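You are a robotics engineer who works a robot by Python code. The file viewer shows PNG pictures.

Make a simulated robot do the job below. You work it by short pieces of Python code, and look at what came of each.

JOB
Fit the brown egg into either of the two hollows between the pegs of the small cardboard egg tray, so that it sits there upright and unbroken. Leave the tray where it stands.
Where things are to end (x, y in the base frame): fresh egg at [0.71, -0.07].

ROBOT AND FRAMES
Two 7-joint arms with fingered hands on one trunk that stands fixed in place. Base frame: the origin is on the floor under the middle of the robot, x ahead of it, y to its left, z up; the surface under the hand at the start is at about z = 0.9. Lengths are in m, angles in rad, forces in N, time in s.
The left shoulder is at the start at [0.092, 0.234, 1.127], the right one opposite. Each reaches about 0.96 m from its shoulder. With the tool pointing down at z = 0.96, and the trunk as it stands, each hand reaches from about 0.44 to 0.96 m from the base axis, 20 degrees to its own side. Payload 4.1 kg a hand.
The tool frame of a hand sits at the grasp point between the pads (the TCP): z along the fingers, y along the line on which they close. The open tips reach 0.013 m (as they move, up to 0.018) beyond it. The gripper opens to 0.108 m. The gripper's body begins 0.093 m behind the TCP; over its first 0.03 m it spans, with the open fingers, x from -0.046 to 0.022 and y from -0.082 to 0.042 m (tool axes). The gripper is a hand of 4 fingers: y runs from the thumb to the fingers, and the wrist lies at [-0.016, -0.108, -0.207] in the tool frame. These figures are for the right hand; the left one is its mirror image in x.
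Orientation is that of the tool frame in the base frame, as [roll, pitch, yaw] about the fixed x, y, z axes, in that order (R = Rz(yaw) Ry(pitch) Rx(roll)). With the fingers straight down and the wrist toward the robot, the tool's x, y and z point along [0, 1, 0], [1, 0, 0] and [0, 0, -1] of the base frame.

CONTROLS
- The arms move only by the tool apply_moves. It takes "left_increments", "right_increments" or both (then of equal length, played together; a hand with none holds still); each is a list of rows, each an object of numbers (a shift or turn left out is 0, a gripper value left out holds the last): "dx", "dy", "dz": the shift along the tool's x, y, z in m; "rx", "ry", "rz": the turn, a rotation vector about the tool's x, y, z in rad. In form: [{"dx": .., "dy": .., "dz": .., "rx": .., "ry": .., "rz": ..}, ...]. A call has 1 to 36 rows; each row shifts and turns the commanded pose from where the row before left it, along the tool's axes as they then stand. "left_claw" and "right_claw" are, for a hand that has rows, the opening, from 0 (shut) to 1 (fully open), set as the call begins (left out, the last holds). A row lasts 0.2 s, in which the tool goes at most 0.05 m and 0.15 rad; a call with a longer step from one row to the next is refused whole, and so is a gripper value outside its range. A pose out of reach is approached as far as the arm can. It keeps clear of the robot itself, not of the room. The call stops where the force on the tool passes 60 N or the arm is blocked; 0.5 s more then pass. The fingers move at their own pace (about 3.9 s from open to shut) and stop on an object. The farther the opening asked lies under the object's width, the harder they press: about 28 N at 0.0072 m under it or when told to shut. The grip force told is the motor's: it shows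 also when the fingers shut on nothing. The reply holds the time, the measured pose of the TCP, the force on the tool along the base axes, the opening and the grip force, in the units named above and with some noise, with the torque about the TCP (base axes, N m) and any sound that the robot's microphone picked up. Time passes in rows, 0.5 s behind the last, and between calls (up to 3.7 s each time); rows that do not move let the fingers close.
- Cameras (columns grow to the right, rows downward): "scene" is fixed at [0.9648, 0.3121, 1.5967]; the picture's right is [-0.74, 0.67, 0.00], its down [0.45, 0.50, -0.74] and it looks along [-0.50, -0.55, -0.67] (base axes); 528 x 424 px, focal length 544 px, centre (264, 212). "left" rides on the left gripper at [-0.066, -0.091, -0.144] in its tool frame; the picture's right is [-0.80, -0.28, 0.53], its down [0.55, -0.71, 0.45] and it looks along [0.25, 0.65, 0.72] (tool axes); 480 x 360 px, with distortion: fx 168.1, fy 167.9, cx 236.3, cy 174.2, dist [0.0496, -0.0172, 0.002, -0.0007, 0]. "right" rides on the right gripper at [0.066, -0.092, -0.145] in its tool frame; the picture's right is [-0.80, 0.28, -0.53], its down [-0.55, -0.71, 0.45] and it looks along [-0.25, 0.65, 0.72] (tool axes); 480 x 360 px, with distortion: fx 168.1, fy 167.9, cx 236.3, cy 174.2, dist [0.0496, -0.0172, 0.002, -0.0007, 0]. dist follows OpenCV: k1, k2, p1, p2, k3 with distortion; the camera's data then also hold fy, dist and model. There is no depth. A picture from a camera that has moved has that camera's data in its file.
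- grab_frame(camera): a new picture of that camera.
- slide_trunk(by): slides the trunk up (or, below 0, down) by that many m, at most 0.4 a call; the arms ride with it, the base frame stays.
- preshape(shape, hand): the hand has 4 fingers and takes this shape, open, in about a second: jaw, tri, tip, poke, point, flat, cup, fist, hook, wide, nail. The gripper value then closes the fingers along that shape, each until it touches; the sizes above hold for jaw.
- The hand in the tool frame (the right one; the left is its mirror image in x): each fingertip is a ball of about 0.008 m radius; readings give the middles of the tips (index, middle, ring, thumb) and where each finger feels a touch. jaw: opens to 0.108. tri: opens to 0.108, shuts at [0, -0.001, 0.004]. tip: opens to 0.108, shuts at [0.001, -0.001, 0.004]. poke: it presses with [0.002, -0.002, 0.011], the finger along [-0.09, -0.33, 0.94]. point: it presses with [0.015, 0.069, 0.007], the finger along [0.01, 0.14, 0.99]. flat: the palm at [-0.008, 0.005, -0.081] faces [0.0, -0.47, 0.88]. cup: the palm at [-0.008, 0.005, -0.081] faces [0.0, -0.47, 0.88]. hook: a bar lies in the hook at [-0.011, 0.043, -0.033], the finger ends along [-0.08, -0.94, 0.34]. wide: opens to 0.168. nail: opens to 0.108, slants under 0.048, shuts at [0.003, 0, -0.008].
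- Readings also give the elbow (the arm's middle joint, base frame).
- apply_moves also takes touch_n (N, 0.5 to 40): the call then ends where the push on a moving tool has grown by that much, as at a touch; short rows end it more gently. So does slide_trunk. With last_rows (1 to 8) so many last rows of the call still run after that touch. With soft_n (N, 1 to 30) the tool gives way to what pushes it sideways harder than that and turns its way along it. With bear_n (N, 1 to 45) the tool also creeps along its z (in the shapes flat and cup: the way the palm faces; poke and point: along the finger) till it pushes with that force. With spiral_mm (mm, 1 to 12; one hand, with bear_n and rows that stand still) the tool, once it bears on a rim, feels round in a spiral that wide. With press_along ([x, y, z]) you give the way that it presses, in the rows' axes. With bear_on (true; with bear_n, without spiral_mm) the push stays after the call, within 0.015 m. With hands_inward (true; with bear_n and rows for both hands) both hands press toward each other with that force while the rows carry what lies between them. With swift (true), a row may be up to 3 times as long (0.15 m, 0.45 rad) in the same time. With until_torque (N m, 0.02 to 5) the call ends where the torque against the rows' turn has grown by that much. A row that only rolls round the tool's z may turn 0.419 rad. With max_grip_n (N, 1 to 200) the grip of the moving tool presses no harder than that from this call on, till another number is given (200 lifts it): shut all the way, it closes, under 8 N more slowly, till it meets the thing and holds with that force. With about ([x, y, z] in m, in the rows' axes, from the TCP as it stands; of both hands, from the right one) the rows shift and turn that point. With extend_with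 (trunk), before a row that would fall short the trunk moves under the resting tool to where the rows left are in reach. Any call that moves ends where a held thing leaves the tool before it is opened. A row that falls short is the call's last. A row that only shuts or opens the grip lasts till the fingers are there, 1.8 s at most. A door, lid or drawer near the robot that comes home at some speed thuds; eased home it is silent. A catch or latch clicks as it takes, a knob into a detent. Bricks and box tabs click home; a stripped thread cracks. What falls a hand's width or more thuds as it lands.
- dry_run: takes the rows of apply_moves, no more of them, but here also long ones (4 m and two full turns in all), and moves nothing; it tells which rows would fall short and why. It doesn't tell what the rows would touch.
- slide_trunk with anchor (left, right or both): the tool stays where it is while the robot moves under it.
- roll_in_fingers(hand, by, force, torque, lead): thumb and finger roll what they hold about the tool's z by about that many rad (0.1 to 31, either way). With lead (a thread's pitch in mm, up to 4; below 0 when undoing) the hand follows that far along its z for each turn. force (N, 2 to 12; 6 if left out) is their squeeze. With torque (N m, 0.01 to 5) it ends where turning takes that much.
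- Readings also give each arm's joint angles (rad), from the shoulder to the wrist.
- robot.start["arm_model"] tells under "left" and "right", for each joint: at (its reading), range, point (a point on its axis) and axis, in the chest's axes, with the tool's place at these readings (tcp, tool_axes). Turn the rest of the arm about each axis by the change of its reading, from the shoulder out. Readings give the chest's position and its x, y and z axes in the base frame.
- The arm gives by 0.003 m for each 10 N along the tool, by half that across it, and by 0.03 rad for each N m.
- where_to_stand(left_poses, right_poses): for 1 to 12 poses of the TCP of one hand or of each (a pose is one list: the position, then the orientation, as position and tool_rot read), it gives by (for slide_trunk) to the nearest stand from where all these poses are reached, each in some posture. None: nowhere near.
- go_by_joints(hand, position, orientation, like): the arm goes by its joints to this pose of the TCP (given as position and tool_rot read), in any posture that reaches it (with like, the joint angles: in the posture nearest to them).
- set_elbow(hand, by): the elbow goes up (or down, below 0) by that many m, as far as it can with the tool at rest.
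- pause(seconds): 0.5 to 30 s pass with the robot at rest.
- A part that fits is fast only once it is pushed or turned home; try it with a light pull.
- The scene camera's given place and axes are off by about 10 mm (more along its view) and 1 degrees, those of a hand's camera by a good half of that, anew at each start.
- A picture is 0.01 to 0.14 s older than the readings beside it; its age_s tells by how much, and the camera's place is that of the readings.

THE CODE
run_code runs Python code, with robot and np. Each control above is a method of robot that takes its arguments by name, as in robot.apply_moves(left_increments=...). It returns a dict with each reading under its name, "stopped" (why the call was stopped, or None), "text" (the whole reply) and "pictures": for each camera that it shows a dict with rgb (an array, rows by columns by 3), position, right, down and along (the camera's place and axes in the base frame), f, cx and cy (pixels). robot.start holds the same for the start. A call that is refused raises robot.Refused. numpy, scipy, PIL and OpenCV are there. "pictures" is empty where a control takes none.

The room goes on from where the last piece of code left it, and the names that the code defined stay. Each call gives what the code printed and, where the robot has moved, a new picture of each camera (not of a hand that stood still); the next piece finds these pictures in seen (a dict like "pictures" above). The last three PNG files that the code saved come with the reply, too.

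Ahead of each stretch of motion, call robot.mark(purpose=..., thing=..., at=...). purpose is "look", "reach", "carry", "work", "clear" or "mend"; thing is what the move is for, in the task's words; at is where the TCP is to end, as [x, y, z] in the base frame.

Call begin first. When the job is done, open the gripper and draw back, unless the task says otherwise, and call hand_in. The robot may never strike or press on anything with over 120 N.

Request:
begin()

```text
The code runs in /workdir/runs/start0.
time: 0.0
left_position: [0.6695, 0.1897, 1.1815]
left_tool_rot: [-3.141, 0.0, 1.57]
left_ft_force: [0.5, 0.4, 0.6]
left_torque: [0.01, 0.0, 0.01]
left_opening: 0.1073
left_gripper_force: 0.0
left_shape: jaw
left_fingertips: [[-0.0099, 0.0608, 0.0039], [0.0098, 0.0619, 0.0033], [0.0285, 0.0619, 0.0003], [0.0072, -0.0605, 0.0026]]
left_joint angles: [1.445, 0.904, -0.63, 1.845, 1.173, -1.89, 1.035]
left_elbow: [0.4182, 0.4337, 1.1687]
right_position: [0.4807, -0.3112, 1.2221]
right_tool_rot: [-3.14, 0.0, 1.572]
right_ft_force: [0.0, 0.0, 0.2]
right_torque: [-0.01, 0.0, 0.0]
right_opening: 0.1079
right_gripper_force: 0.0
right_shape: jaw
right_fingertips: [[0.0089, 0.0613, 0.0037], [-0.0096, 0.0616, 0.0045], [-0.0283, 0.0622, -0.0003], [-0.008, -0.0604, 0.0017]]
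right_joint angles: [1.354, 1.412, -0.335, 1.869, -1.593, 1.923, -2.398]
right_elbow: [0.2726, -0.5613, 1.2158]
trunk travel left (down, up): [-0.615, 0.325]
chest position: [0.0053, -0.0001, 1.108]
chest axes: [[1.0, 0.0004, -0.004], [-0.0004, 1.0, 0.0007], [0.004, -0.0007, 1.0]]
at 0 s; pictures: scene, right, left
```

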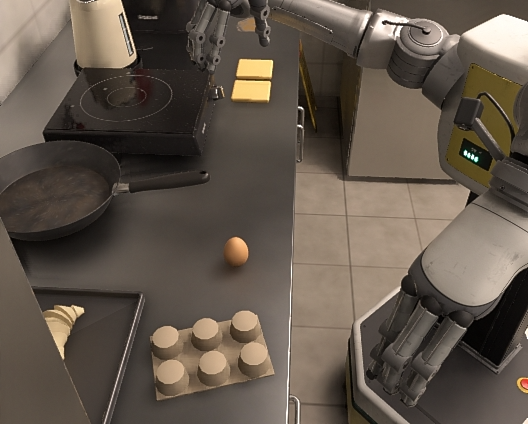

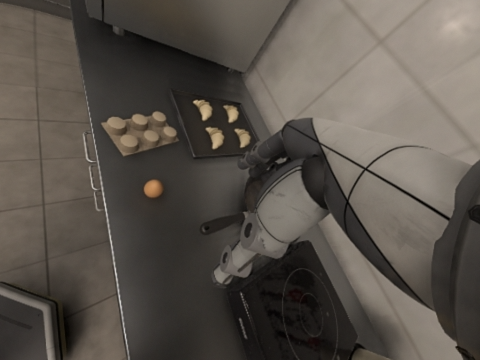

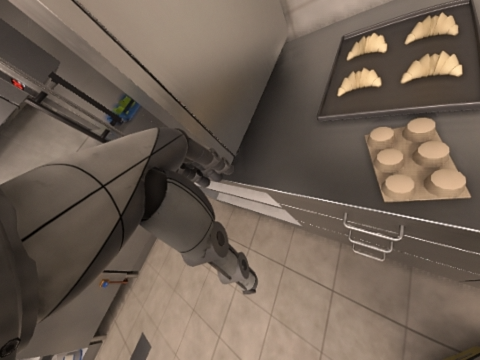

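```python
import cv2, json
from PIL import Image
S=robot.start
print(S.keys())
for k,p in S['pictures'].items():
    print(k,{a:(b if a!='rgb' else b.shape) for a,b in p.items()})
print(S['arm_model'])
def crop(p,box,s,name):
    im=Image.fromarray(p['rgb']).crop(box)
    im=im.resize((im.width*s,im.height*s),Image.BICUBIC); im.save(name)
crop(S['pictures']['scene'],(130,210,310,420),5,'a.png')
crop(S['pictures']['right'],(85,95,205,215),8,'b.png')
crop(S['pictures']['left'],(350,100,480,220),8,'c.png')
```

```text
dict_keys(['stopped', 'text', 'time', 'left_position', 'left_tool_rot', 'left_ft_force', 'left_torque', 'left_opening', 'left_gripper_force', 'left_shape', 'left_fingertips', 'left_joint angles', 'left_elbow', 'right_position', 'right_tool_rot', 'right_ft_force', 'right_torque', 'right_opening', 'right_gripper_force', 'right_shape', 'right_fingertips', 'right_joint angles', 'right_elbow', 'trunk travel left (down, up)', 'chest position', 'chest axes', 'pictures', 'arm_model'])
scene {'position': array([0.9648, 0.3121, 1.5967]), 'right': array([-0.7438,  0.6684,  0.    ]), 'down': array([ 0.4465,  0.4969, -0.7441]), 'along': array([-0.4974, -0.5535, -0.668 ]), 'f': 544.0, 'cx': 264.0, 'cy': 212.0, 'age_s': 0.063, 'rgb': (424, 528, 3)}
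right {'position': array([ 0.3903, -0.2446,  1.3668]), 'right': array([ 0.2856, -0.7979,  0.5308]), 'down': array([-0.7056, -0.5499, -0.4469]), 'along': array([ 0.6484, -0.2469, -0.7202]), 'f': 168.1, 'cx': 236.3, 'cy': 174.2, 'fy': 167.9, 'dist': array([ 0.0496, -0.0172,  0.002 , -0.0007,  0.    ]), 'model': 'radial', 'age_s': 0.034, 'rgb': (360, 480, 3)}
left {'position': array([0.58  , 0.124 , 1.3275]), 'right': array([-0.2831, -0.7985, -0.5312]), 'down': array([-0.7063,  0.5483, -0.4478]), 'along': array([ 0.6488,  0.2484, -0.7193]), 'f': 168.1, 'cx': 236.3, 'cy': 174.2, 'fy': 167.9, 'dist': array([ 0.0496, -0.0172,  0.002 , -0.0007,  0.    ]), 'model': 'radial', 'age_s': 0.037, 'rgb': (360, 480, 3)}
{'left': {'at': [1.44478, 0.90373, -0.62954, 1.84411, 1.17304, -1.88984, 1.03568], 'range': [[-1.15192, 2.96706], [-0.40143, 2.56563], [-2.56563, 2.56563], [0.03491, 2.51327], [-2.86234, 2.86234], [-2.00713, 2.00713], [-3.00197, 3.00197]], 'point': [[0.0656, 0.1664, 0.0005], [0.0871, 0.2344, 0.0187], [0.1808, 0.3002, 0.0269], [0.4132, 0.4321, 0.0646], [0.4623, 0.3574, 0.1292], [0.5504, 0.2074, 0.2853], [0.5838, 0.2074, 0.2416]], 'axis': [[0.0012, -0.9555, -0.2949], [0.1219, -0.2925, 0.9485], [-0.8164, -0.5729, -0.0718], [0.3844, -0.4466, -0.808], [-0.1944, 0.8164, -0.5438], [-0.6831, -0.5105, -0.5222], [-0.6074, 0.0002, 0.7944]], 'slides': [False, False, False, False, False, False, False], 'tcp': [0.6601, 0.1911, 0.0791], 'tool_axes': [[-0.0004, 1.0, -0.0006], [1.0, 0.0004, 0.0071], [0.0071, -0.0006, -1.0]]}, 'right': {'at': [1.3535, 1.41267, -0.33458, 1.86942, -1.59383, 1.92265, -2.39808], 'range': [[-1.15192, 2.96706], [-0.40143, 2.56563], [-2.56563, 2.56563], [0.03491, 2.51327], [-2.86234, 2.86234], [-2.00713, 2.00713], [-3.00197, 3.00197]], 'point': [[0.0656, -0.1649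, 0.0007], [0.0867, -0.2334, 0.0171], [0.1363, -0.3351, 0.0374], [0.2672, -0.5598, 0.1092], [0.3206, -0.5157, 0.1949], [0.3618, -0.325, 0.3237], [0.3952, -0.325, 0.28]], 'axis': [[-0.0012, -0.9551, 0.2962], [-0.2118, -0.2892, -0.9335], [0.4312, -0.8849, 0.1763], [-0.7589, -0.25, 0.6013], [0.3396, 0.636, 0.693], [-0.538, 0.7356, -0.4115], [0.6072, -0.0004, -0.7945]], 'slides': [False, False, False, False, False, False, False], 'tcp': [0.4714, -0.3089, 0.1174], 'tool_axes': [[-0.0004, 1.0, -0.0007], [1.0, 0.0004, 0.0068], [0.0068, -0.0007, -1.0]]}}
at 0 s; pictures: a.png, b.png, c.png
```

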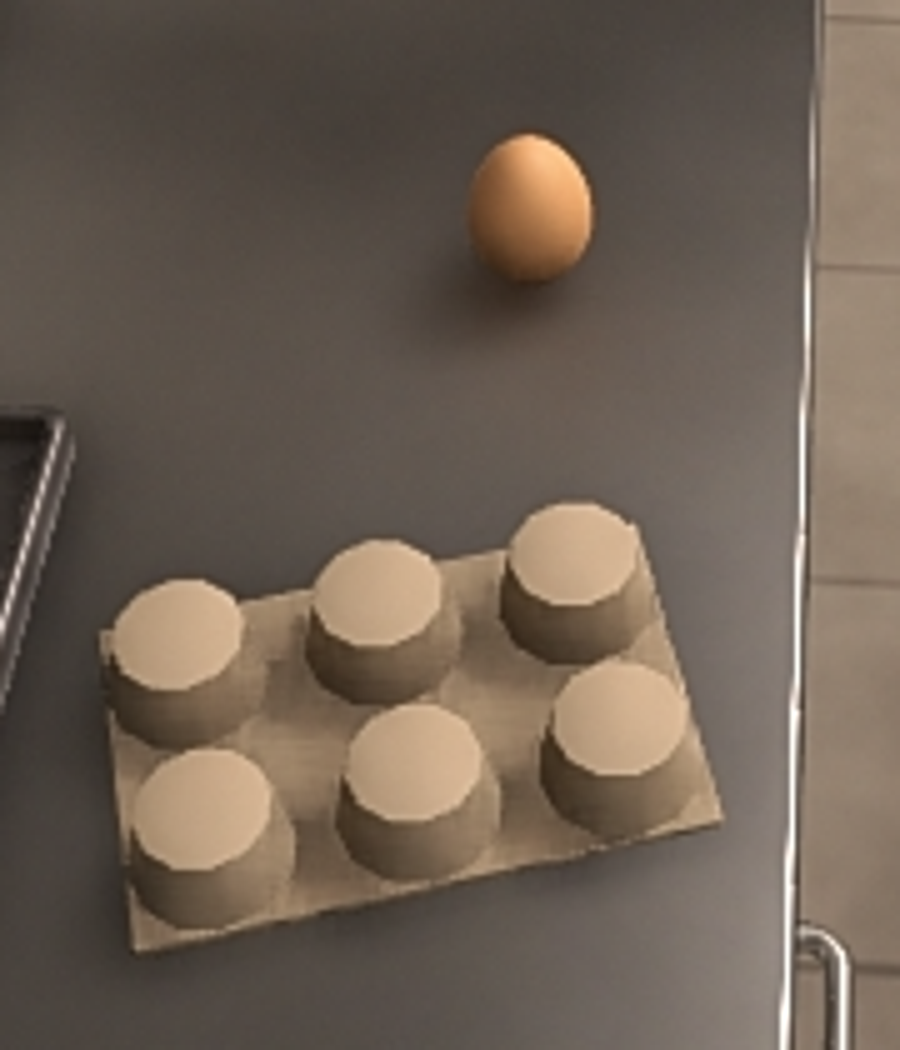

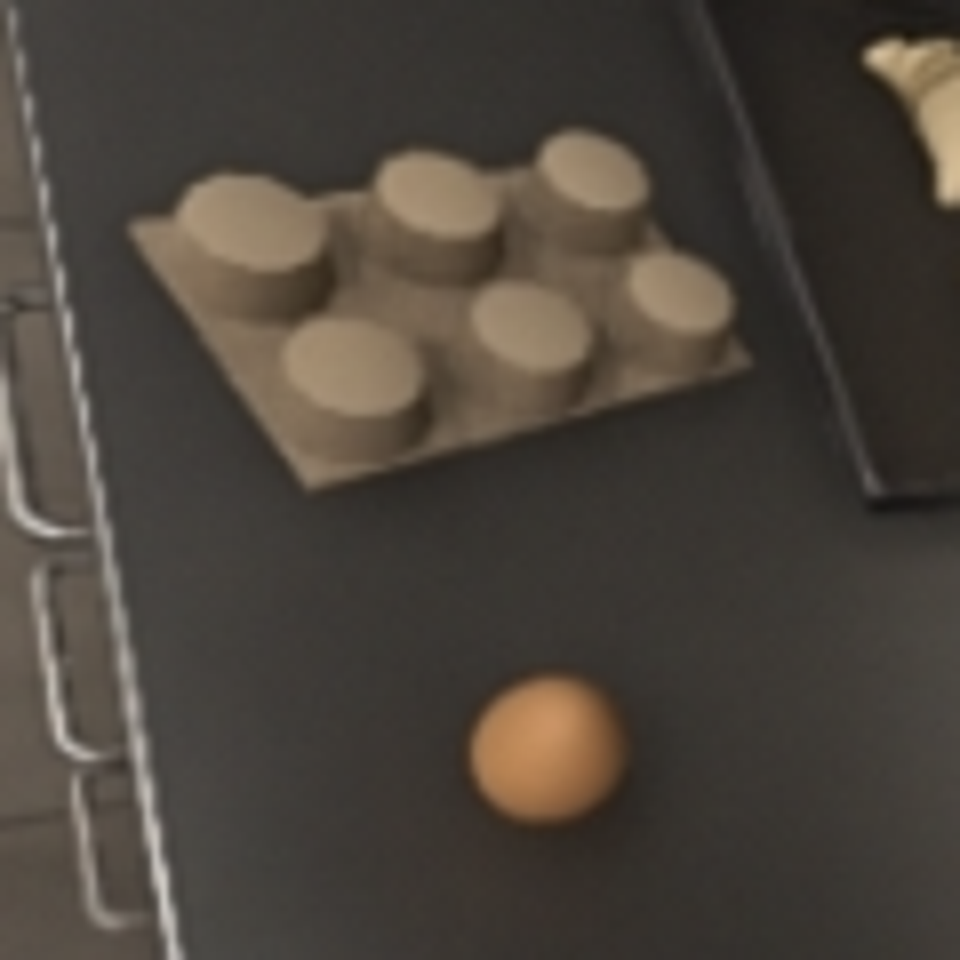

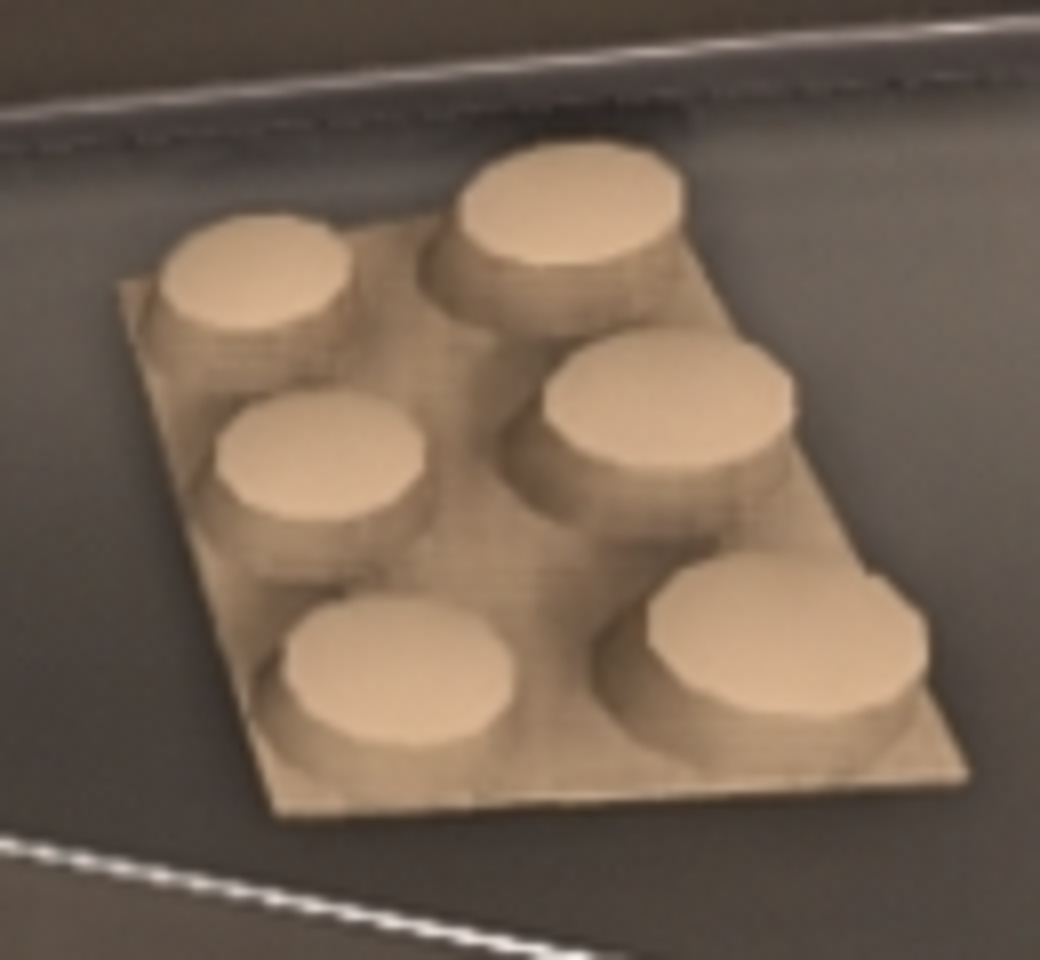

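```python
from scipy.spatial.transform import Rotation as Rot
from scipy.optimize import least_squares
np.set_printoptions(precision=4,suppress=True,linewidth=150)
def Kd(p):
    K=np.array([[p['f'],0,p['cx']],[0,p.get('fy',p['f']),p['cy']],[0,0,1.]])
    return K,np.array(p.get('dist',np.zeros(5)),float)
def Rc(p): return np.array([p['right'],p['down'],p['along']]).T
def ray(p,uv):
    K,d=Kd(p)
    x=cv2.undistortPointsIter(np.array([[uv]],float),K,d,None,None,(3,100,1e-9))[0,0]
    v=Rc(p)@np.array([x[0],x[1],1]); return np.array(p['position']),v/np.linalg.norm(v)
def proj(p,X):
    K,d=Kd(p); X=np.atleast_2d(X)
    c=(X-p['position'])@Rc(p)
    return cv2.projectPoints(c.astype(float),np.zeros(3),np.zeros(3),K,d)[0][:,0]
def tri(rays):
    A=np.zeros((3,3));b=np.zeros(3)
    for o,v in rays:
        M=np.eye(3)-np.outer(v,v);A+=M;b+=M@o
    X=np.linalg.solve(A,b)
    return X,[np.linalg.norm(np.cross(X-o,v)) for o,v in rays]
def onz(p,uv,z):
    o,v=ray(p,uv);return o+v*(z-o[2])/v[2]
P0=S['pictures']
def un(uv,off,s): return (off[0]+uv[0]/s-0.5,off[1]+uv[1]/s-0.5)
obs={'A1':dict(scene=(178,633),right=(681,292),left=(572,202)),
'A2':dict(scene=(377,592),right=(531,327),left=(669,398)),
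'A3':dict(scene=(574,553),right=(353,366),left=(787,634)),
'B1':dict(scene=(201,808),right=(593,170),left=(256,271)),
'B2':dict(scene=(413,762),right=(438,193),left=(320,454)),
'B3':dict(scene=(619,717),right=(252,222),left=(399,668)),
'cA1':dict(scene=(100,633),right=(752,362)),
'cA3':dict(scene=(635,523),right=(309,486),left=(968,770)),
'cB3':dict(scene=(722,818),right=(130,224),left=(276,808)),
'cB1':dict(scene=(135,946),left=(119,285)),
'egg':dict(scene=(531,209),right=(548,749))}
cf=dict(scene=((130,210),5),right=((85,95),8),left=((350,100),8))
O={k:{c:un(uv,*cf[c]) for c,uv in d.items()} for k,d in obs.items()}
for k,d in O.items():
    X,e=tri([ray(P0[c],uv) for c,uv in d.items()])
    print(k,X,np.array(e),[onz(P0[c],uv,0.903 if k[0]=='c' else 0.925)[:2] for c,uv in d.items()])
```

```text
A1 [ 0.7636 -0.1323  0.939 ] [0.0046 0.0045 0.0017] [array([ 0.7561, -0.1382]), array([ 0.7788, -0.1324]), array([ 0.7716, -0.1405])]
A2 [ 0.712  -0.1057  0.9377] [0.0045 0.004  0.002 ] [array([ 0.7036, -0.1107]), array([ 0.7235, -0.1052]), array([ 0.7181, -0.1123])]
A3 [ 0.6599 -0.0785  0.9367] [0.005  0.0043 0.0018] [array([ 0.6505, -0.0822]), array([ 0.6694, -0.0777]), array([ 0.664, -0.084])]
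B1 [ 0.7908 -0.0799  0.9392] [0.0038 0.0036 0.0013] [array([ 0.7844, -0.0854]), array([ 0.8063, -0.0774]), array([ 0.7997, -0.0868])]
B2 [ 0.7391 -0.053   0.9383] [0.0042 0.0038 0.0016] [array([ 0.7314, -0.0575]), array([ 0.7519, -0.0504]), array([ 0.7461, -0.0585])]
B3 [ 0.687  -0.0263  0.9372] [0.0045 0.0036 0.002 ] [array([ 0.6783, -0.0297]), array([ 0.6968, -0.0236]), array([ 0.6925, -0.0307])]
cA1 [ 0.7728 -0.1647  0.9159] [0.0048 0.0048] [array([ 0.7669, -0.1689]), array([ 0.7881, -0.1658])]
cA3 [ 0.6278 -0.0888  0.913 ] [0.0057 0.0044 0.0024] [array([ 0.6184, -0.0911]), array([ 0.635 , -0.0895]), array([ 0.6314, -0.0937])]
cB3 [0.6775 0.0061 0.9131] [0.0049 0.0038 0.0025] [array([0.6691, 0.0043]), array([0.685 , 0.0077]), array([0.6825, 0.0036])]
cB1 [ 0.8205 -0.0654  0.9208] [0.0004 0.0004] [array([ 0.8167, -0.0748]), array([ 0.8311, -0.0741])]
egg [ 0.5774 -0.1986  0.9362] [0.0057 0.0057] [array([ 0.5679, -0.202 ]), array([ 0.5864, -0.2017])]
at 0 s; pictures: none, as the robot has not moved
```

```python
def grab(cam,n=6):
    ims=[];ps=[]
    for i in range(n):
        r=robot.grab_frame(camera=cam)
        p=r['pictures'][cam]; ims.append(p['rgb'].astype(float)); ps.append(p)
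    q=dict(ps[-1]); q['f32']=np.mean(ims,0); q['rgb']=np.clip(q['f32']+.5,0,255).astype(np.uint8)
    for k in ['position','right','down','along']:
        q[k]=np.mean([p[k] for p in ps],0)
    q['spread']=np.std([p['position'] for p in ps],0)
    q['r']=r
    return q
G0={c:grab(c) for c in ['scene','right','left']}
print(G0['right']['r']['text'])
print(G0['right']['r'].keys())
for c in G0: print(c,G0[c]['position'],G0[c]['spread'],G0[c]['along'])
crop(G0['scene'],(205,220,265,280),14,'a.png')
crop(G0['right'],(130,110,330,310),5,'b.png')
crop(G0['scene'],(0,0,528,424),2,'c.png')
```

```text
taken
dict_keys(['stopped', 'text', 'taken', 'pictures'])
scene [0.9648 0.3121 1.5967] [0. 0. 0.] [-0.4974 -0.5535 -0.668 ]
right [ 0.3903 -0.2446  1.3668] [0. 0. 0.] [ 0.6484 -0.2469 -0.7202]
left [0.58   0.124  1.3275] [0. 0. 0.] [ 0.6488  0.2484 -0.7193]
at 0 s; pictures: a.png, b.png, c.png
```

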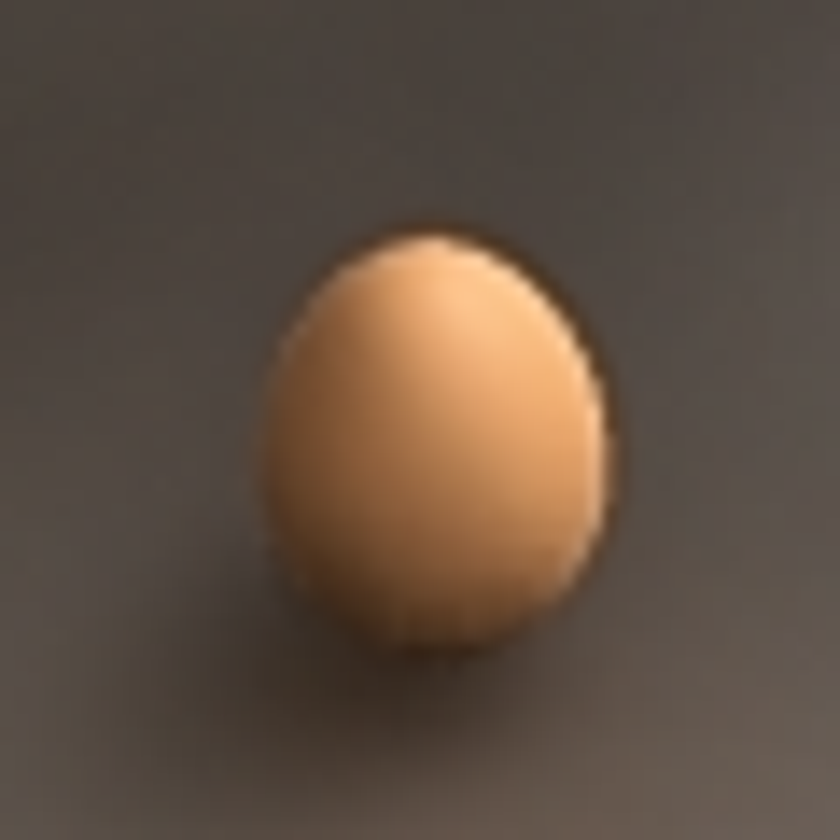

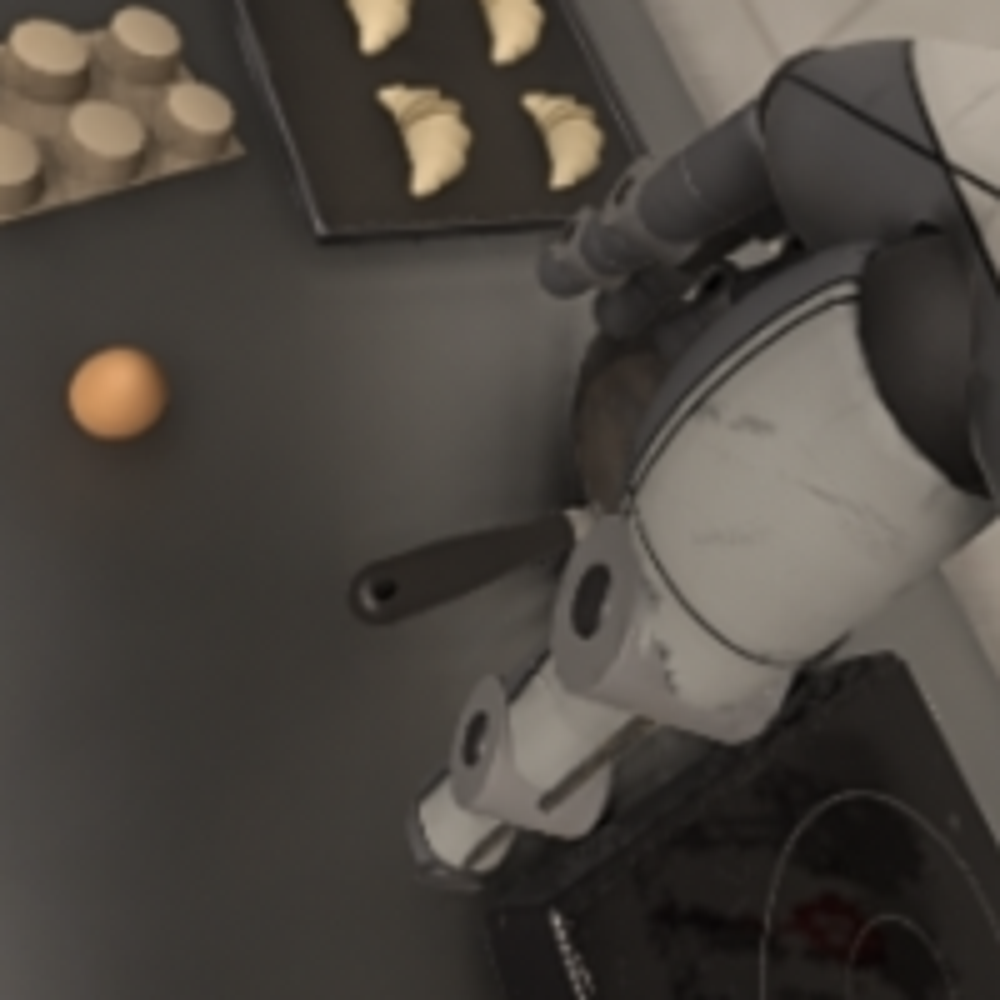

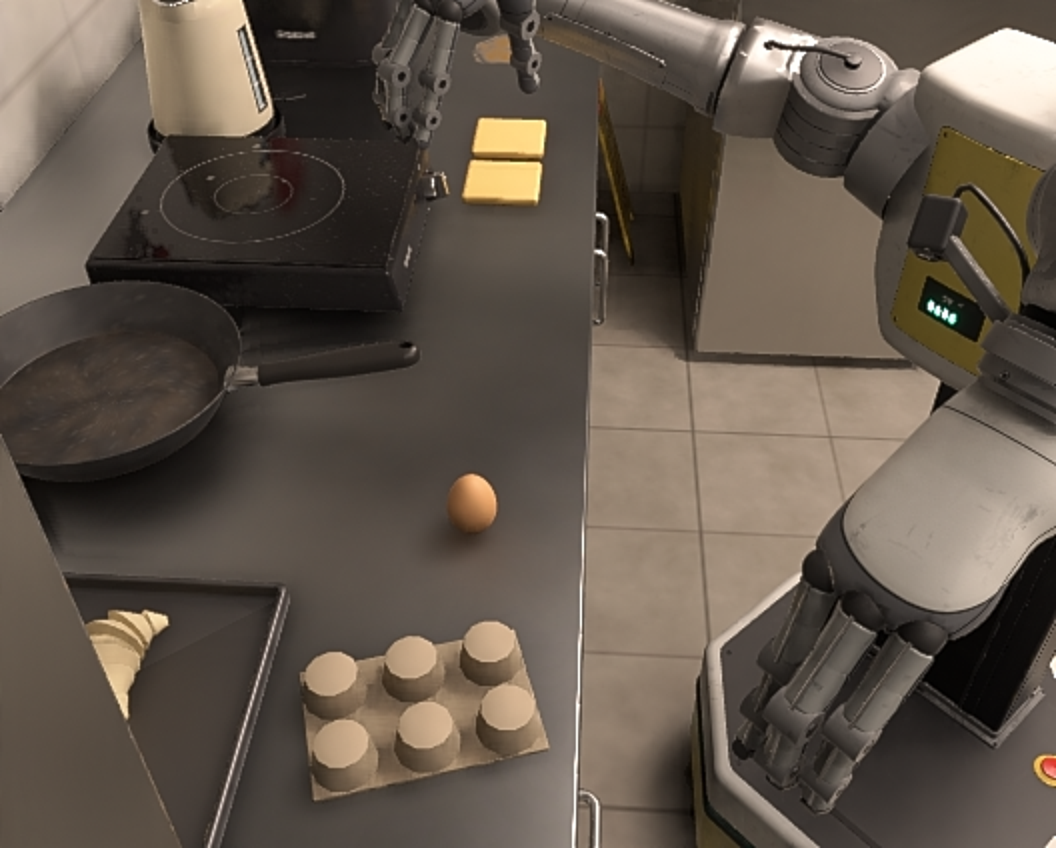

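```python
def pose(r,h='right'): return np.array(r[h+'_position']),Rot.from_euler('xyz',r[h+'_tool_rot']).as_matrix()
def tips(r,h='right'):
    p,R=pose(r,h); return p+np.array(r[h+'_fingertips'])@R.T
def sph(p,X,rad,n=40):
    v=X-p['position'];v/=np.linalg.norm(v);a=np.cross(v,[0.1,0.2,1]);a/=np.linalg.norm(a);b=np.cross(v,a)
    t=np.linspace(0,2*np.pi,n);return X+rad*(np.outer(np.cos(t),a)+np.outer(np.sin(t),b))
def over(p,box,s,name,curves,gain=1.0,ret=False):
    im=Image.fromarray(np.clip(p['rgb']*float(gain),0,255).astype(np.uint8)).crop(box)
    im=np.array(im.resize((im.width*s,im.height*s),Image.BICUBIC))
    for C in curves:
        uv=(proj(p,C)+0.5-np.array(box[:2]))*s
        for u in uv: cv2.circle(im,(int(round(u[0])),int(round(u[1]))),1,(0,255,0),-1)
    if ret: return im
    Image.fromarray(im).save(name)
sc=G0['scene']
over(sc,(355,345,435,420),12,'a.png',[sph(sc,X,.008) for X in tips(S,'left')],1.6)
over(sc,(180,15,280,85),10,'b.png',[sph(sc,X,.008) for X in tips(S)],1.6)
over(G0['right'],(200,140,290,295),7,'c.png',[sph(G0['right'],X,.008) for X in tips(S)],1.8)
print('handle',tri([ray(sc,(204.5,175)),ray(G0['right'],(206.2,227.7))]))
def Ryaw(deg): return Rot.from_euler('xyz',[np.pi,0,np.pi/2+np.radians(deg)]).as_matrix()
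def rows_from(p0,R0,ps,Rs):
    rows=[]
    for p,R in zip(ps,Rs):
        d=R0.T@(p-p0); w=Rot.from_matrix(R0.T@R).as_rotvec()
        rows.append(dict(zip(['dx','dy','dz','rx','ry','rz'],map(float,list(d)+list(w)))))
        p0,R0=p,R
    return rows
p,R=pose(S)
for y in [-27.4,0,17.6,62.6]:
    r=robot.dry_run(right_increments=rows_from(p,R,[np.array(x) for x in [(0.58,-0.2,1.03),(0.58,-0.2,0.94),(0.58,-0.2,1.0),(0.70,-0.066,1.0),(0.70,-0.066,0.94)]],[Ryaw(y)]*5))
    print(y,r['text'])
```

```text
handle (array([ 0.5303, -0.3453,  0.9929]), [np.float64(0.00968834987430789), np.float64(0.009688349874308022)])
-27.4 every row is in reach
right fingertips at the last pose, as now bent (base frame): [[0.758, -0.085, 0.936], [0.75, -0.102, 0.936], [0.742, -0.118, 0.94], [0.642, -0.043, 0.938]]
0 every row is in reach
right fingertips at the last pose, as now bent (base frame): [[0.761, -0.056, 0.936], [0.762, -0.075, 0.936], [0.762, -0.093, 0.94], [0.639, -0.072, 0.938]]
17.6 every row is in reach
right fingertips at the last pose, as now bent (base frame): [[0.755, -0.038, 0.936], [0.762, -0.056, 0.936], [0.767, -0.073, 0.94], [0.644, -0.09, 0.938]]
62.6 right hand would fall short: row 1, 2, 3, 4, 5 (row 1: joint 7 at its end (1 is at the shoulder); short by 0.088 m and 0.401 rad; another posture of the arm reaches the last pose; with extend_with the robot looks for a place from which the rows are in reach)
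right fingertips at the last pose, as now bent (base frame): [[0.72, -0.006, 0.936], [0.737, -0.014, 0.936], [0.753, -0.023, 0.94], [0.678, -0.122, 0.938]]
at 0 s; pictures: scene, a.png, b.png, c.png
```

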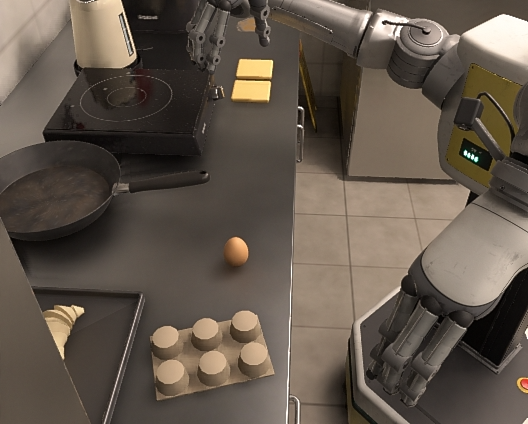

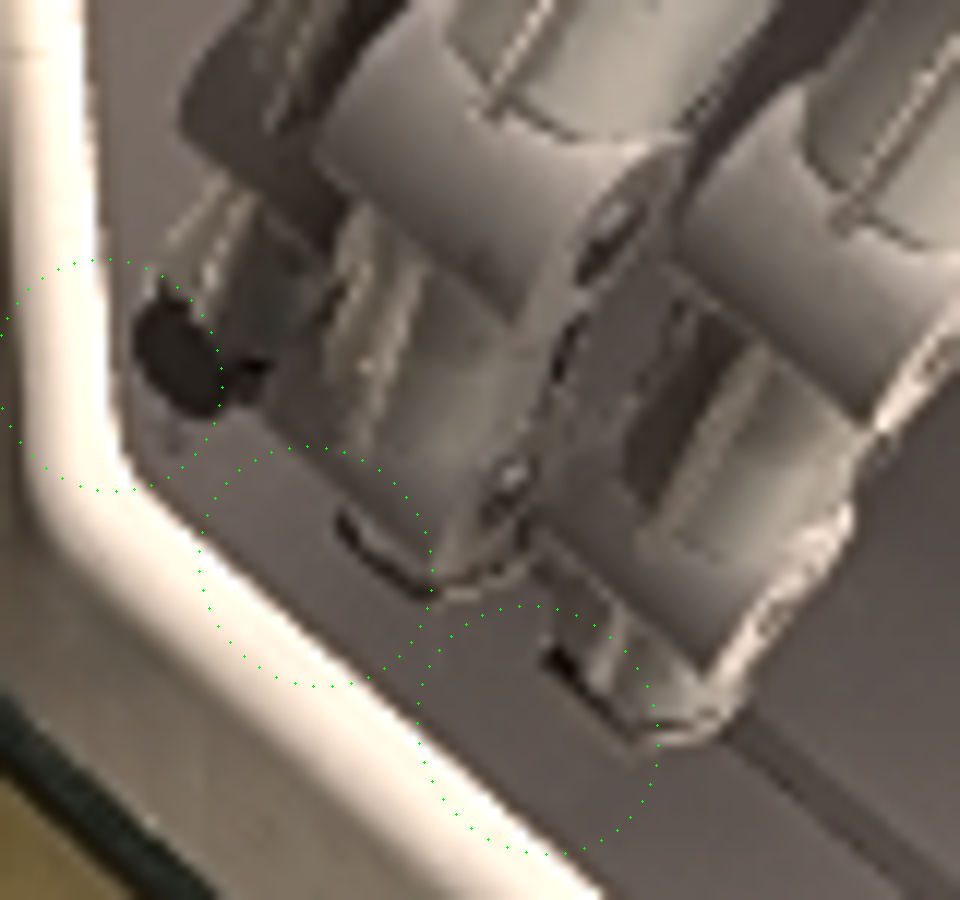

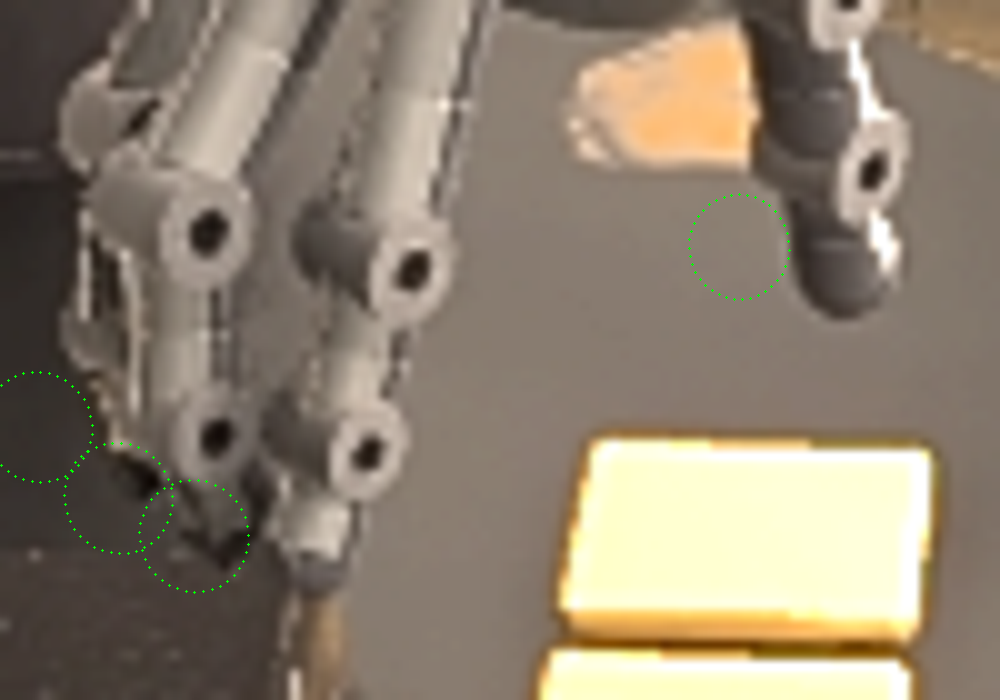

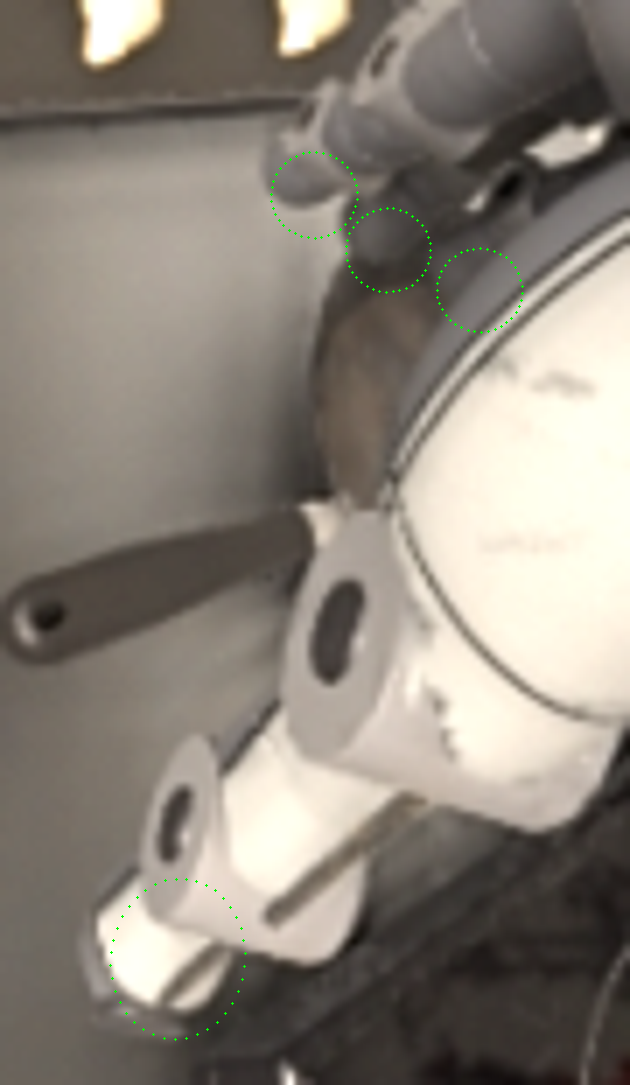

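```python
def corr(p,c):
    q=dict(p); R=Rc(p); u,_,vt=np.linalg.svd(R); R=u@vt
    q['position']=np.array(p['position'])+R@c[:3]
    R2=R@Rot.from_rotvec(c[3:]).as_matrix()
    q['right'],q['down'],q['along']=R2.T
    return q
CI=dict(scene=0,right=1,left=2)
def model(x):
    tx,ty,yaw,zt,pitch,h,hl,hw,ex,ey,ez=x[18:29]
    u=np.array([np.cos(yaw),np.sin(yaw),0]);v=np.array([-np.sin(yaw),np.cos(yaw),0]);c=np.array([tx,ty,zt])
    M={}
    for r,s in (('A',-1),('B',1)):
        for i in (1,2,3): M[r+str(i)]=c+u*pitch*(2-i)+v*s*pitch/2
        for i in (1,3): M['c'+r+str(i)]=c+u*hl*(2-i)+v*s*hw-[0,0,h]
    M['egg']=np.array([ex,ey,ez]);M['H1']=c+u*pitch/2;M['H2']=c-u*pitch/2
    return M
OBS=[]  # cam name, picture, key or point, uv, sigma
for k,d in O.items():
    for c,uv in d.items(): OBS.append((c,G0[c],k,uv,0.5 if k[0]=='c' else 0.3))
tr=tips(S);tl=tips(S,'left')
OBS+=[('scene',sc,tr[3],un((842,268),(180,15),10),1.0),('scene',sc,tr[0],un((315,545),(180,15),10),1.2),
('scene',sc,tl[2],un((640,635),(355,345),12),2.5),('scene',sc,tl[1],un((425,490),(355,345),12),2.5),
('right',G0['right'],tr[0],un((305,164),(200,140),7),1.0),('right',G0['right'],tr[1],un((383,224),(200,140),7),1.0),('right',G0['right'],tr[3],un((150,955),(200,140),7),1.5)]
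def res(x):
    M=model(x);r=[]
    for c,p,k,uv,s in OBS:
        i=CI[c];q=corr(p,x[6*i:6*i+6])
        r+=list((proj(q,M[k] if isinstance(k,str) else k)[0]-uv)/s)
    for i,f in enumerate((1,.6,.6)):
        r+=list(x[6*i:6*i+3]/(f*np.array([.008,.008,.014])))+list(x[6*i+3:6*i+6]/(f*.014))
    return np.array(r)
x0=np.r_[np.zeros(18),.725,-.079,-.478,.93,.0587,.024,.082,.053,.577,-.2,.93]
def solve(x0):
    s=least_squares(res,x0,x_scale=0.01); sd=np.sqrt(np.diag(np.linalg.inv(s.jac.T@s.jac)))
    print('cost',2*s.cost,len(s.fun));print(s.x[:18].reshape(3,6));print(sd[:18].reshape(3,6));print(s.x[18:]);print(sd[18:])
    M=model(s.x);print({k:M[k] for k in('egg','H1','H2')},np.degrees(s.x[20]));return s.x
X=solve(x0)
def cal(c,p): return corr(p,X[6*CI[c]:6*CI[c]+6])
print('handle',tri([ray(cal('scene',sc),(204.5,175)),ray(cal('right',G0['right']),(206.2,227.7))]))
```

```text
cost 18.328040514850446 92
[[-0.0055  0.0053 -0.0112  0.0044 -0.0109 -0.0059]
 [ 0.0029  0.0035  0.006  -0.0045 -0.0029  0.006 ]
 [ 0.0024 -0.0017  0.0011 -0.0032  0.0003 -0.0074]]
[[0.0033 0.0037 0.0036 0.005  0.0043 0.0036]
 [0.0012 0.0014 0.0019 0.0055 0.0042 0.0048]
 [0.0028 0.0028 0.0026 0.0049 0.0058 0.0052]]
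[ 0.7328 -0.0866 -0.4751  0.9285  0.06    0.0239  0.084   0.0543  0.5838 -0.2073  0.9284]
[0.0018 0.0017 0.0038 0.0024 0.0003 0.0006 0.0005 0.0004 0.0015 0.0016 0.0023]
{'egg': array([ 0.5838, -0.2073,  0.9284]), 'H1': array([ 0.7595, -0.1003,  0.9285]), 'H2': array([ 0.7061, -0.0728,  0.9285])} -27.22013683712336
handle (array([ 0.5368, -0.3573,  0.9842]), [np.float64(0.00251902248518518), np.float64(0.0025190224851852436)])
at 0 s; pictures: none, as the robot has not moved
```

```python
from scipy.spatial.transform import Slerp
def bez(P,t):
    P=[np.array(p,float) for p in P]
    while len(P)>1: P=[a*(1-t)+b*t for a,b in zip(P[:-1],P[1:])]
    return P[0]
def path(P,R0,R1,n):
    T=np.linspace(0,1,400);C=np.array([bez(P,t) for t in T]);L=np.r_[0,np.cumsum(np.linalg.norm(np.diff(C,axis=0),axis=1))]
    s=(1-np.cos(np.pi*np.arange(1,n+1)/n))/2
    ps=[bez(P,np.interp(a*L[-1],L,T)) for a in s]
    Rs=Slerp([0,1],Rot.from_matrix([R0,R1]))(np.clip(s,0,1)).as_matrix()
    return rows_from(np.array(P[0],float),R0,ps,Rs)
def show(r): print('\n'.join(l for l in r['text'].split('\n') if not l.startswith(('left','chest'))),'\nstopped',r['stopped'])
RG=Ryaw(-27.2)
pre=np.array([0.584,-0.207,0.99])
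robot.mark(purpose='reach',thing='brown egg',at=[0.584,-0.207,0.94])
r=robot.preshape(shape='tri',hand='right');show(r)
p,R=pose(r); p=(p+pose(S)[0])/2
rows=path([p,[0.584,-0.207,1.13],pre],Ryaw(0),RG,11)
r1=robot.apply_moves(right_increments=rows,right_claw=0.68);show(r1)
G1={c:grab(c) for c in ['scene','right','left']}
```

```text
time: 0.9
right_position: [0.4809, -0.3112, 1.2221]
right_tool_rot: [-3.14, -0.001, 1.572]
right_ft_force: [-0.2, -0.4, 0.6]
right_torque: [-0.01, 0.04, 0.0]
right_opening: 0.1054
right_gripper_force: 0.0
right_shape: tri
right_fingertips: [[0.0105, 0.0609, 0.0042], [-0.0096, 0.0616, 0.0045], [-0.0273, -0.0082, -0.0585], [-0.008, -0.0604, 0.0017]]
right_joint angles: [1.354, 1.412, -0.335, 1.868, -1.593, 1.923, -2.398]
right_elbow: [0.2752, -0.5606, 1.2145]
trunk travel left (down, up): [-0.615, 0.325] 
stopped None
time: 4.1
right_position: [0.5836, -0.2071, 0.9909]
right_tool_rot: [3.141, 0.003, 1.098]
right_ft_force: [0.2, -0.4, 0.1]
right_torque: [0.01, 0.01, -0.03]
right_opening: 0.0741
right_gripper_force: 0.0
right_shape: tri
right_fingertips: [[0.0087, 0.0437, 0.0038], [-0.01, 0.044, 0.0037], [-0.027, -0.0088, -0.06], [-0.0046, -0.0456, 0.0032]]
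right_joint angles: [1.393, 1.094, -0.977, 1.984, -2.044, 1.794, -1.604]
right_elbow: [0.3759, -0.4857, 1.1696]
right joints allow a turn about the tool's z of: [5.061, -1.047]
trunk travel left (down, up): [-0.615, 0.325] 
stopped None
at 4 s; pictures: scene, right
```

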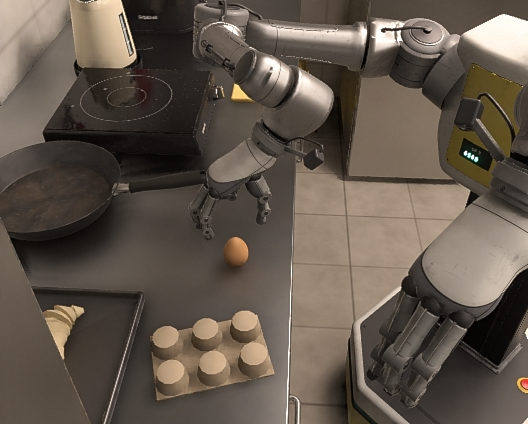

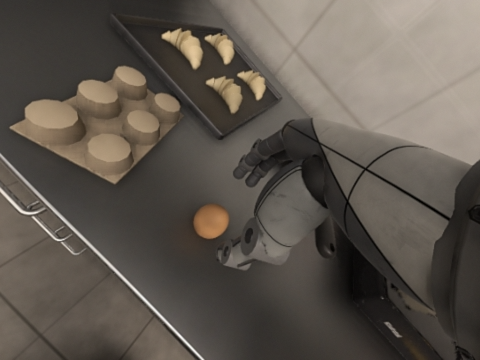

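```python
def circ(c,r,n=40):
    t=np.linspace(0,2*np.pi,n);return c+r*np.c_[np.cos(t),np.sin(t),0*t]
def curves(q,r):
    M=model(X)
    return [sph(q,t,.008) for t in tips(r)[[0,1,3]]]+[sph(q,M['egg'],.0215)]+[circ(M[k],.019) for k in M if k[0] in 'AB']+[M[k] for k in M]
q=cal('scene',G1['scene']);over(q,(180,185,280,275),10,'a.png',curves(q,r1),1.5)
q=cal('right',G1['right']);over(q,(180,150,290,280),8,'b.png',curves(q,r1),1.4)
over(q,(0,55,195,195),6,'c.png',curves(q,r1),1.2)
```

```text
at 4 s; pictures: a.png, b.png, c.png
```

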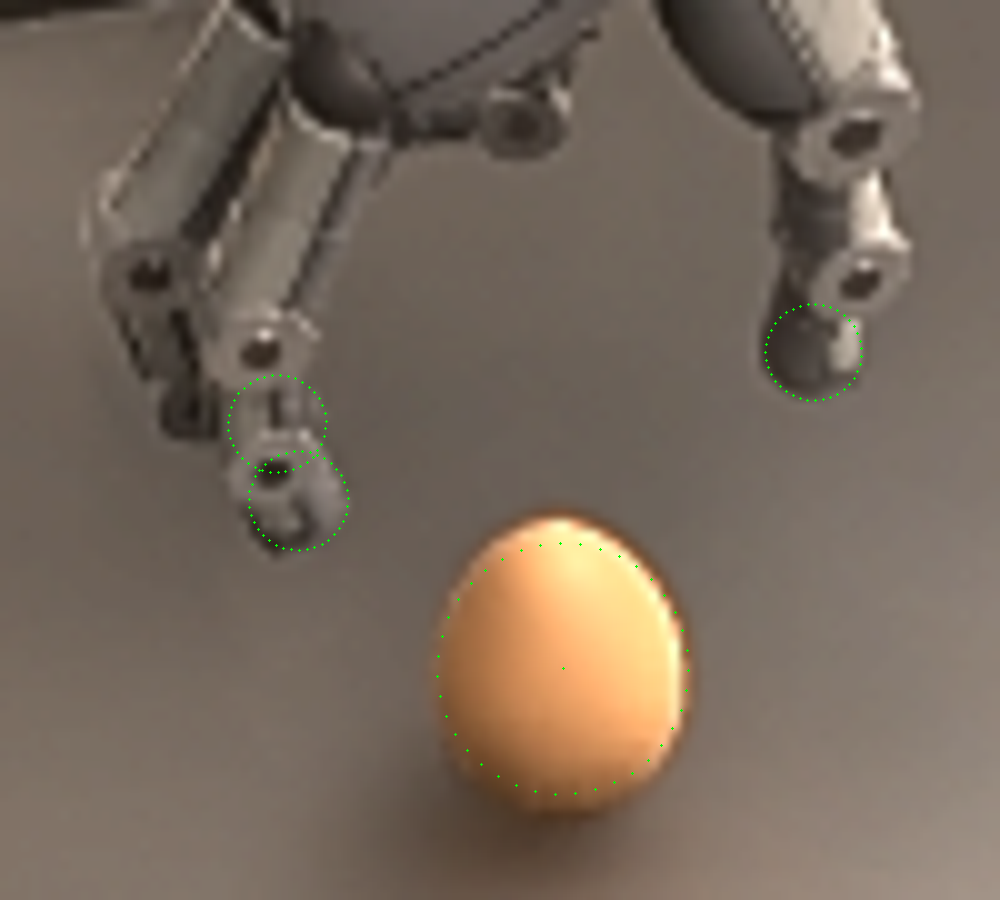

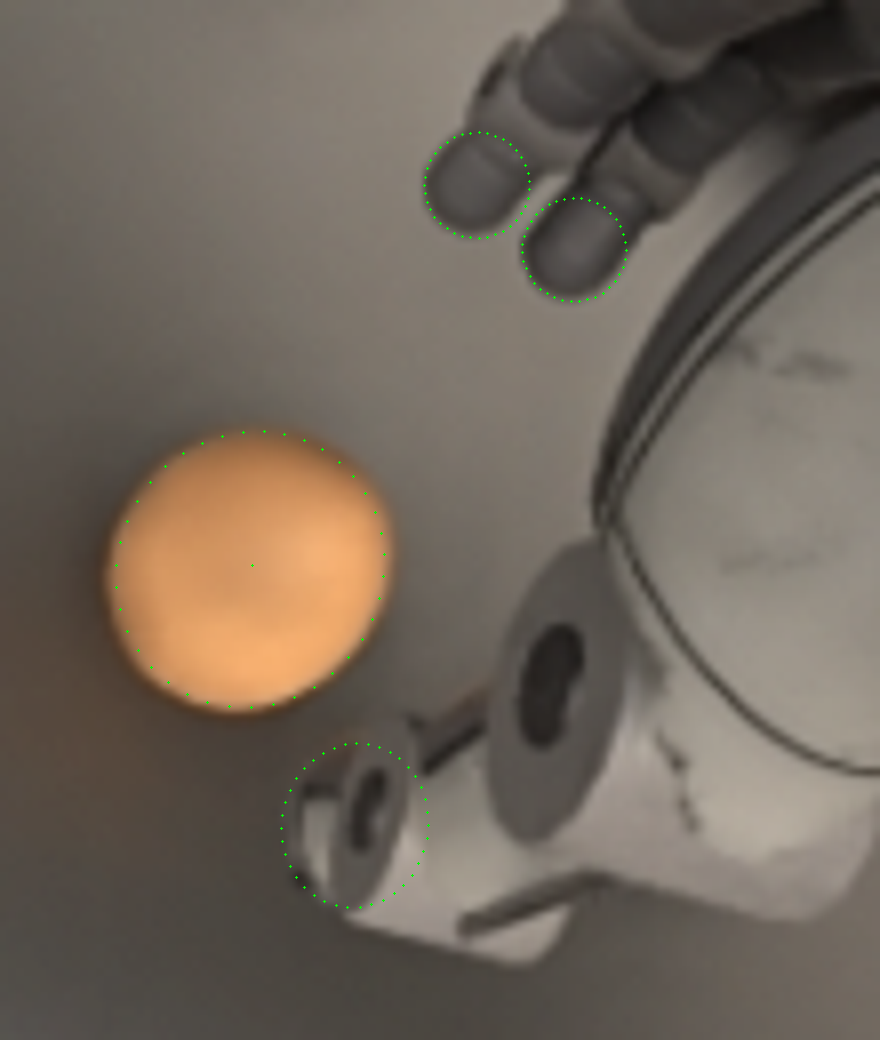

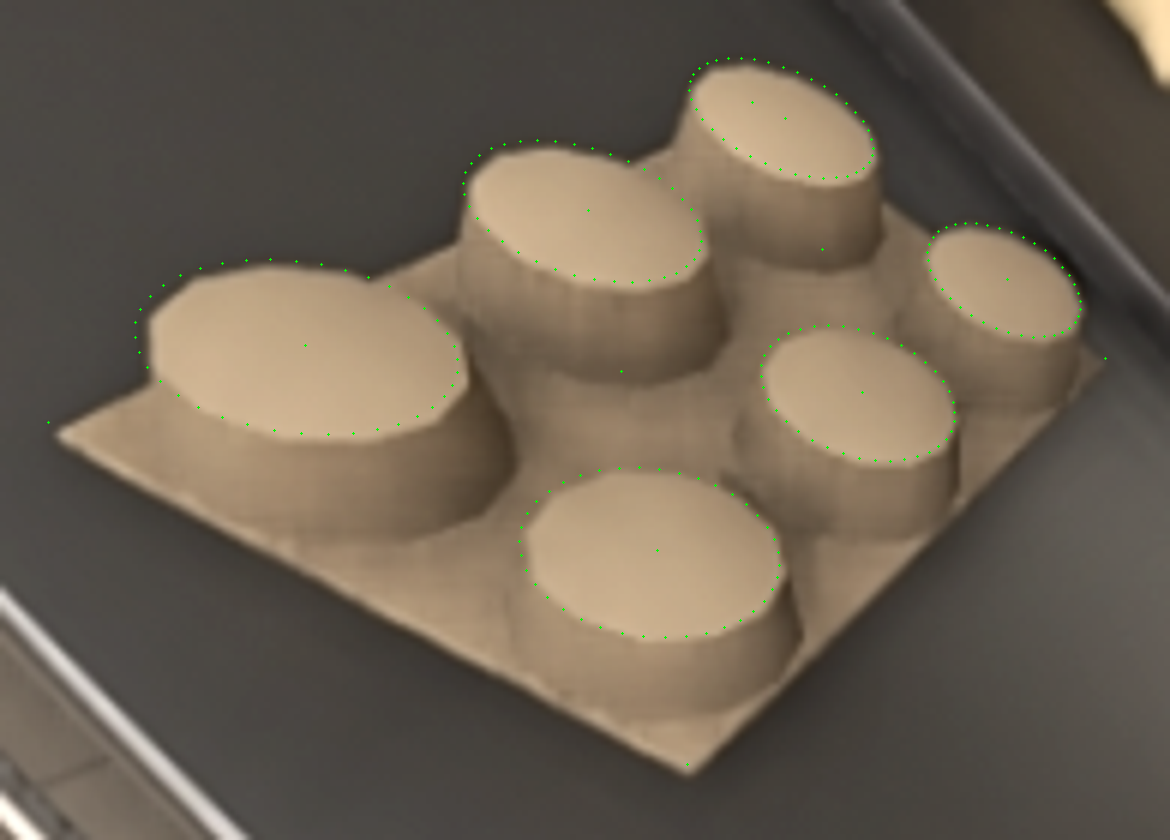

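```python
g=G1['right']
for k,uv in dict(B3=(311,352),B2=(590,217),B1=(786,124),A3=(658,553),A2=(861,395),A1=(1006,283),cB3=(56,433),cA3=(689,771),cA1=(1106,362)).items():
    OBS.append(('right',g,k,un(uv,(0,55),6),0.6 if k[0]=='c' else 0.4))
t1=tips(r1)
OBS+=[('right',g,'egg',un((250,570),(180,150),8),0.3),('right',g,t1[0],un((476,184),(180,150),8),0.6),('right',g,t1[1],un((574,248),(180,150),8),0.6),
('scene',sc,t1[3],un((810,352),(180,185),10),0.6),('scene',sc,t1[0],un((294,505),(180,185),10),0.8)]
X=solve(X)
from scipy.ndimage import map_coordinates
def egg_contour(p,c,r0,r1,n=48):
    f=p['f32'];m=f[...,0]-f[...,2]
    out=[]
    for a in np.linspace(0,2*np.pi,n,endpoint=False):
        rr=np.arange(r0,r1,0.05);u=c[0]+rr*np.cos(a);v=c[1]+rr*np.sin(a)
        s=map_coordinates(m,[v,u],order=3);d=-np.gradient(s);i=np.argmax(d)
        w=np.clip(d-0.5*d[i],0,None)*(abs(rr-rr[i])<1.5);R=(w*rr).sum()/w.sum()
        out.append((c[0]+R*np.cos(a),c[1]+R*np.sin(a)))
    return np.array(out)
def eggpts(c,a,h,k,tilt=(0,0),nt=60,nf=72):
    t=np.linspace(0,np.pi,nt)[:,None];f=np.linspace(0,2*np.pi,nf,endpoint=False)[None]
    r=a*np.sin(t)*(1-k*np.cos(t));P=np.stack([r*np.cos(f),r*np.sin(f),h*np.cos(t)+0*f],-1).reshape(-1,3)
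    return c+Rot.from_rotvec([tilt[0],tilt[1],0]).apply(P)
from scipy.spatial import ConvexHull
def sil_res(q,P,C):
    E=ConvexHull(proj(q,P)).equations;return (C@E[:,:2].T+E[:,2]).max(1)
M=model(X)
V=[]
for c,p,ra in (('scene',G1['scene'],(9,19)),('right',G0['right'],(6,13)),('right',G1['right'],(13,22))):
    q=cal(c,p);V.append((q,egg_contour(q,proj(q,M['egg'])[0],*ra)))
f=lambda e:np.concatenate([sil_res(q,eggpts(e[:3],*e[3:6],tilt=e[6:8]),C) for q,C in V])
s=least_squares(f,np.r_[M['egg'],.0215,.029,.1,0.001,0.001],x_scale=[.001]*5+[.02]*3,diff_step=None)
E=s.x;print(E,np.std(s.fun))
```

```text
cost 24.994183744710995 120
[[-0.0065  0.0054 -0.0109  0.0044 -0.009  -0.0067]
 [ 0.0032  0.0029  0.0049 -0.0076 -0.0038  0.0059]
 [ 0.0029 -0.0013  0.0013 -0.0034  0.0005 -0.0063]]
[[0.003  0.0031 0.0028 0.0036 0.0035 0.0029]
 [0.0005 0.0006 0.0011 0.0021 0.0013 0.0031]
 [0.0024 0.0026 0.0025 0.0046 0.0057 0.005 ]]
[ 0.7321 -0.0864 -0.4757  0.9279  0.0599  0.0242  0.0841  0.0543  0.5828 -0.2072  0.9276]
[0.0008 0.0007 0.0034 0.001  0.0002 0.0005 0.0004 0.0003 0.0005 0.0008 0.0011]
{'egg': array([ 0.5828, -0.2072,  0.9276]), 'H1': array([ 0.7588, -0.1002,  0.9279]), 'H2': array([ 0.7055, -0.0727,  0.9279])} -27.253067766705225
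[ 0.5833 -0.2076  0.9297  0.0211  0.0274  0.1561  0.0345 -0.0496] 0.14137427276810544
at 4 s; pictures: none, as the robot has not moved
```

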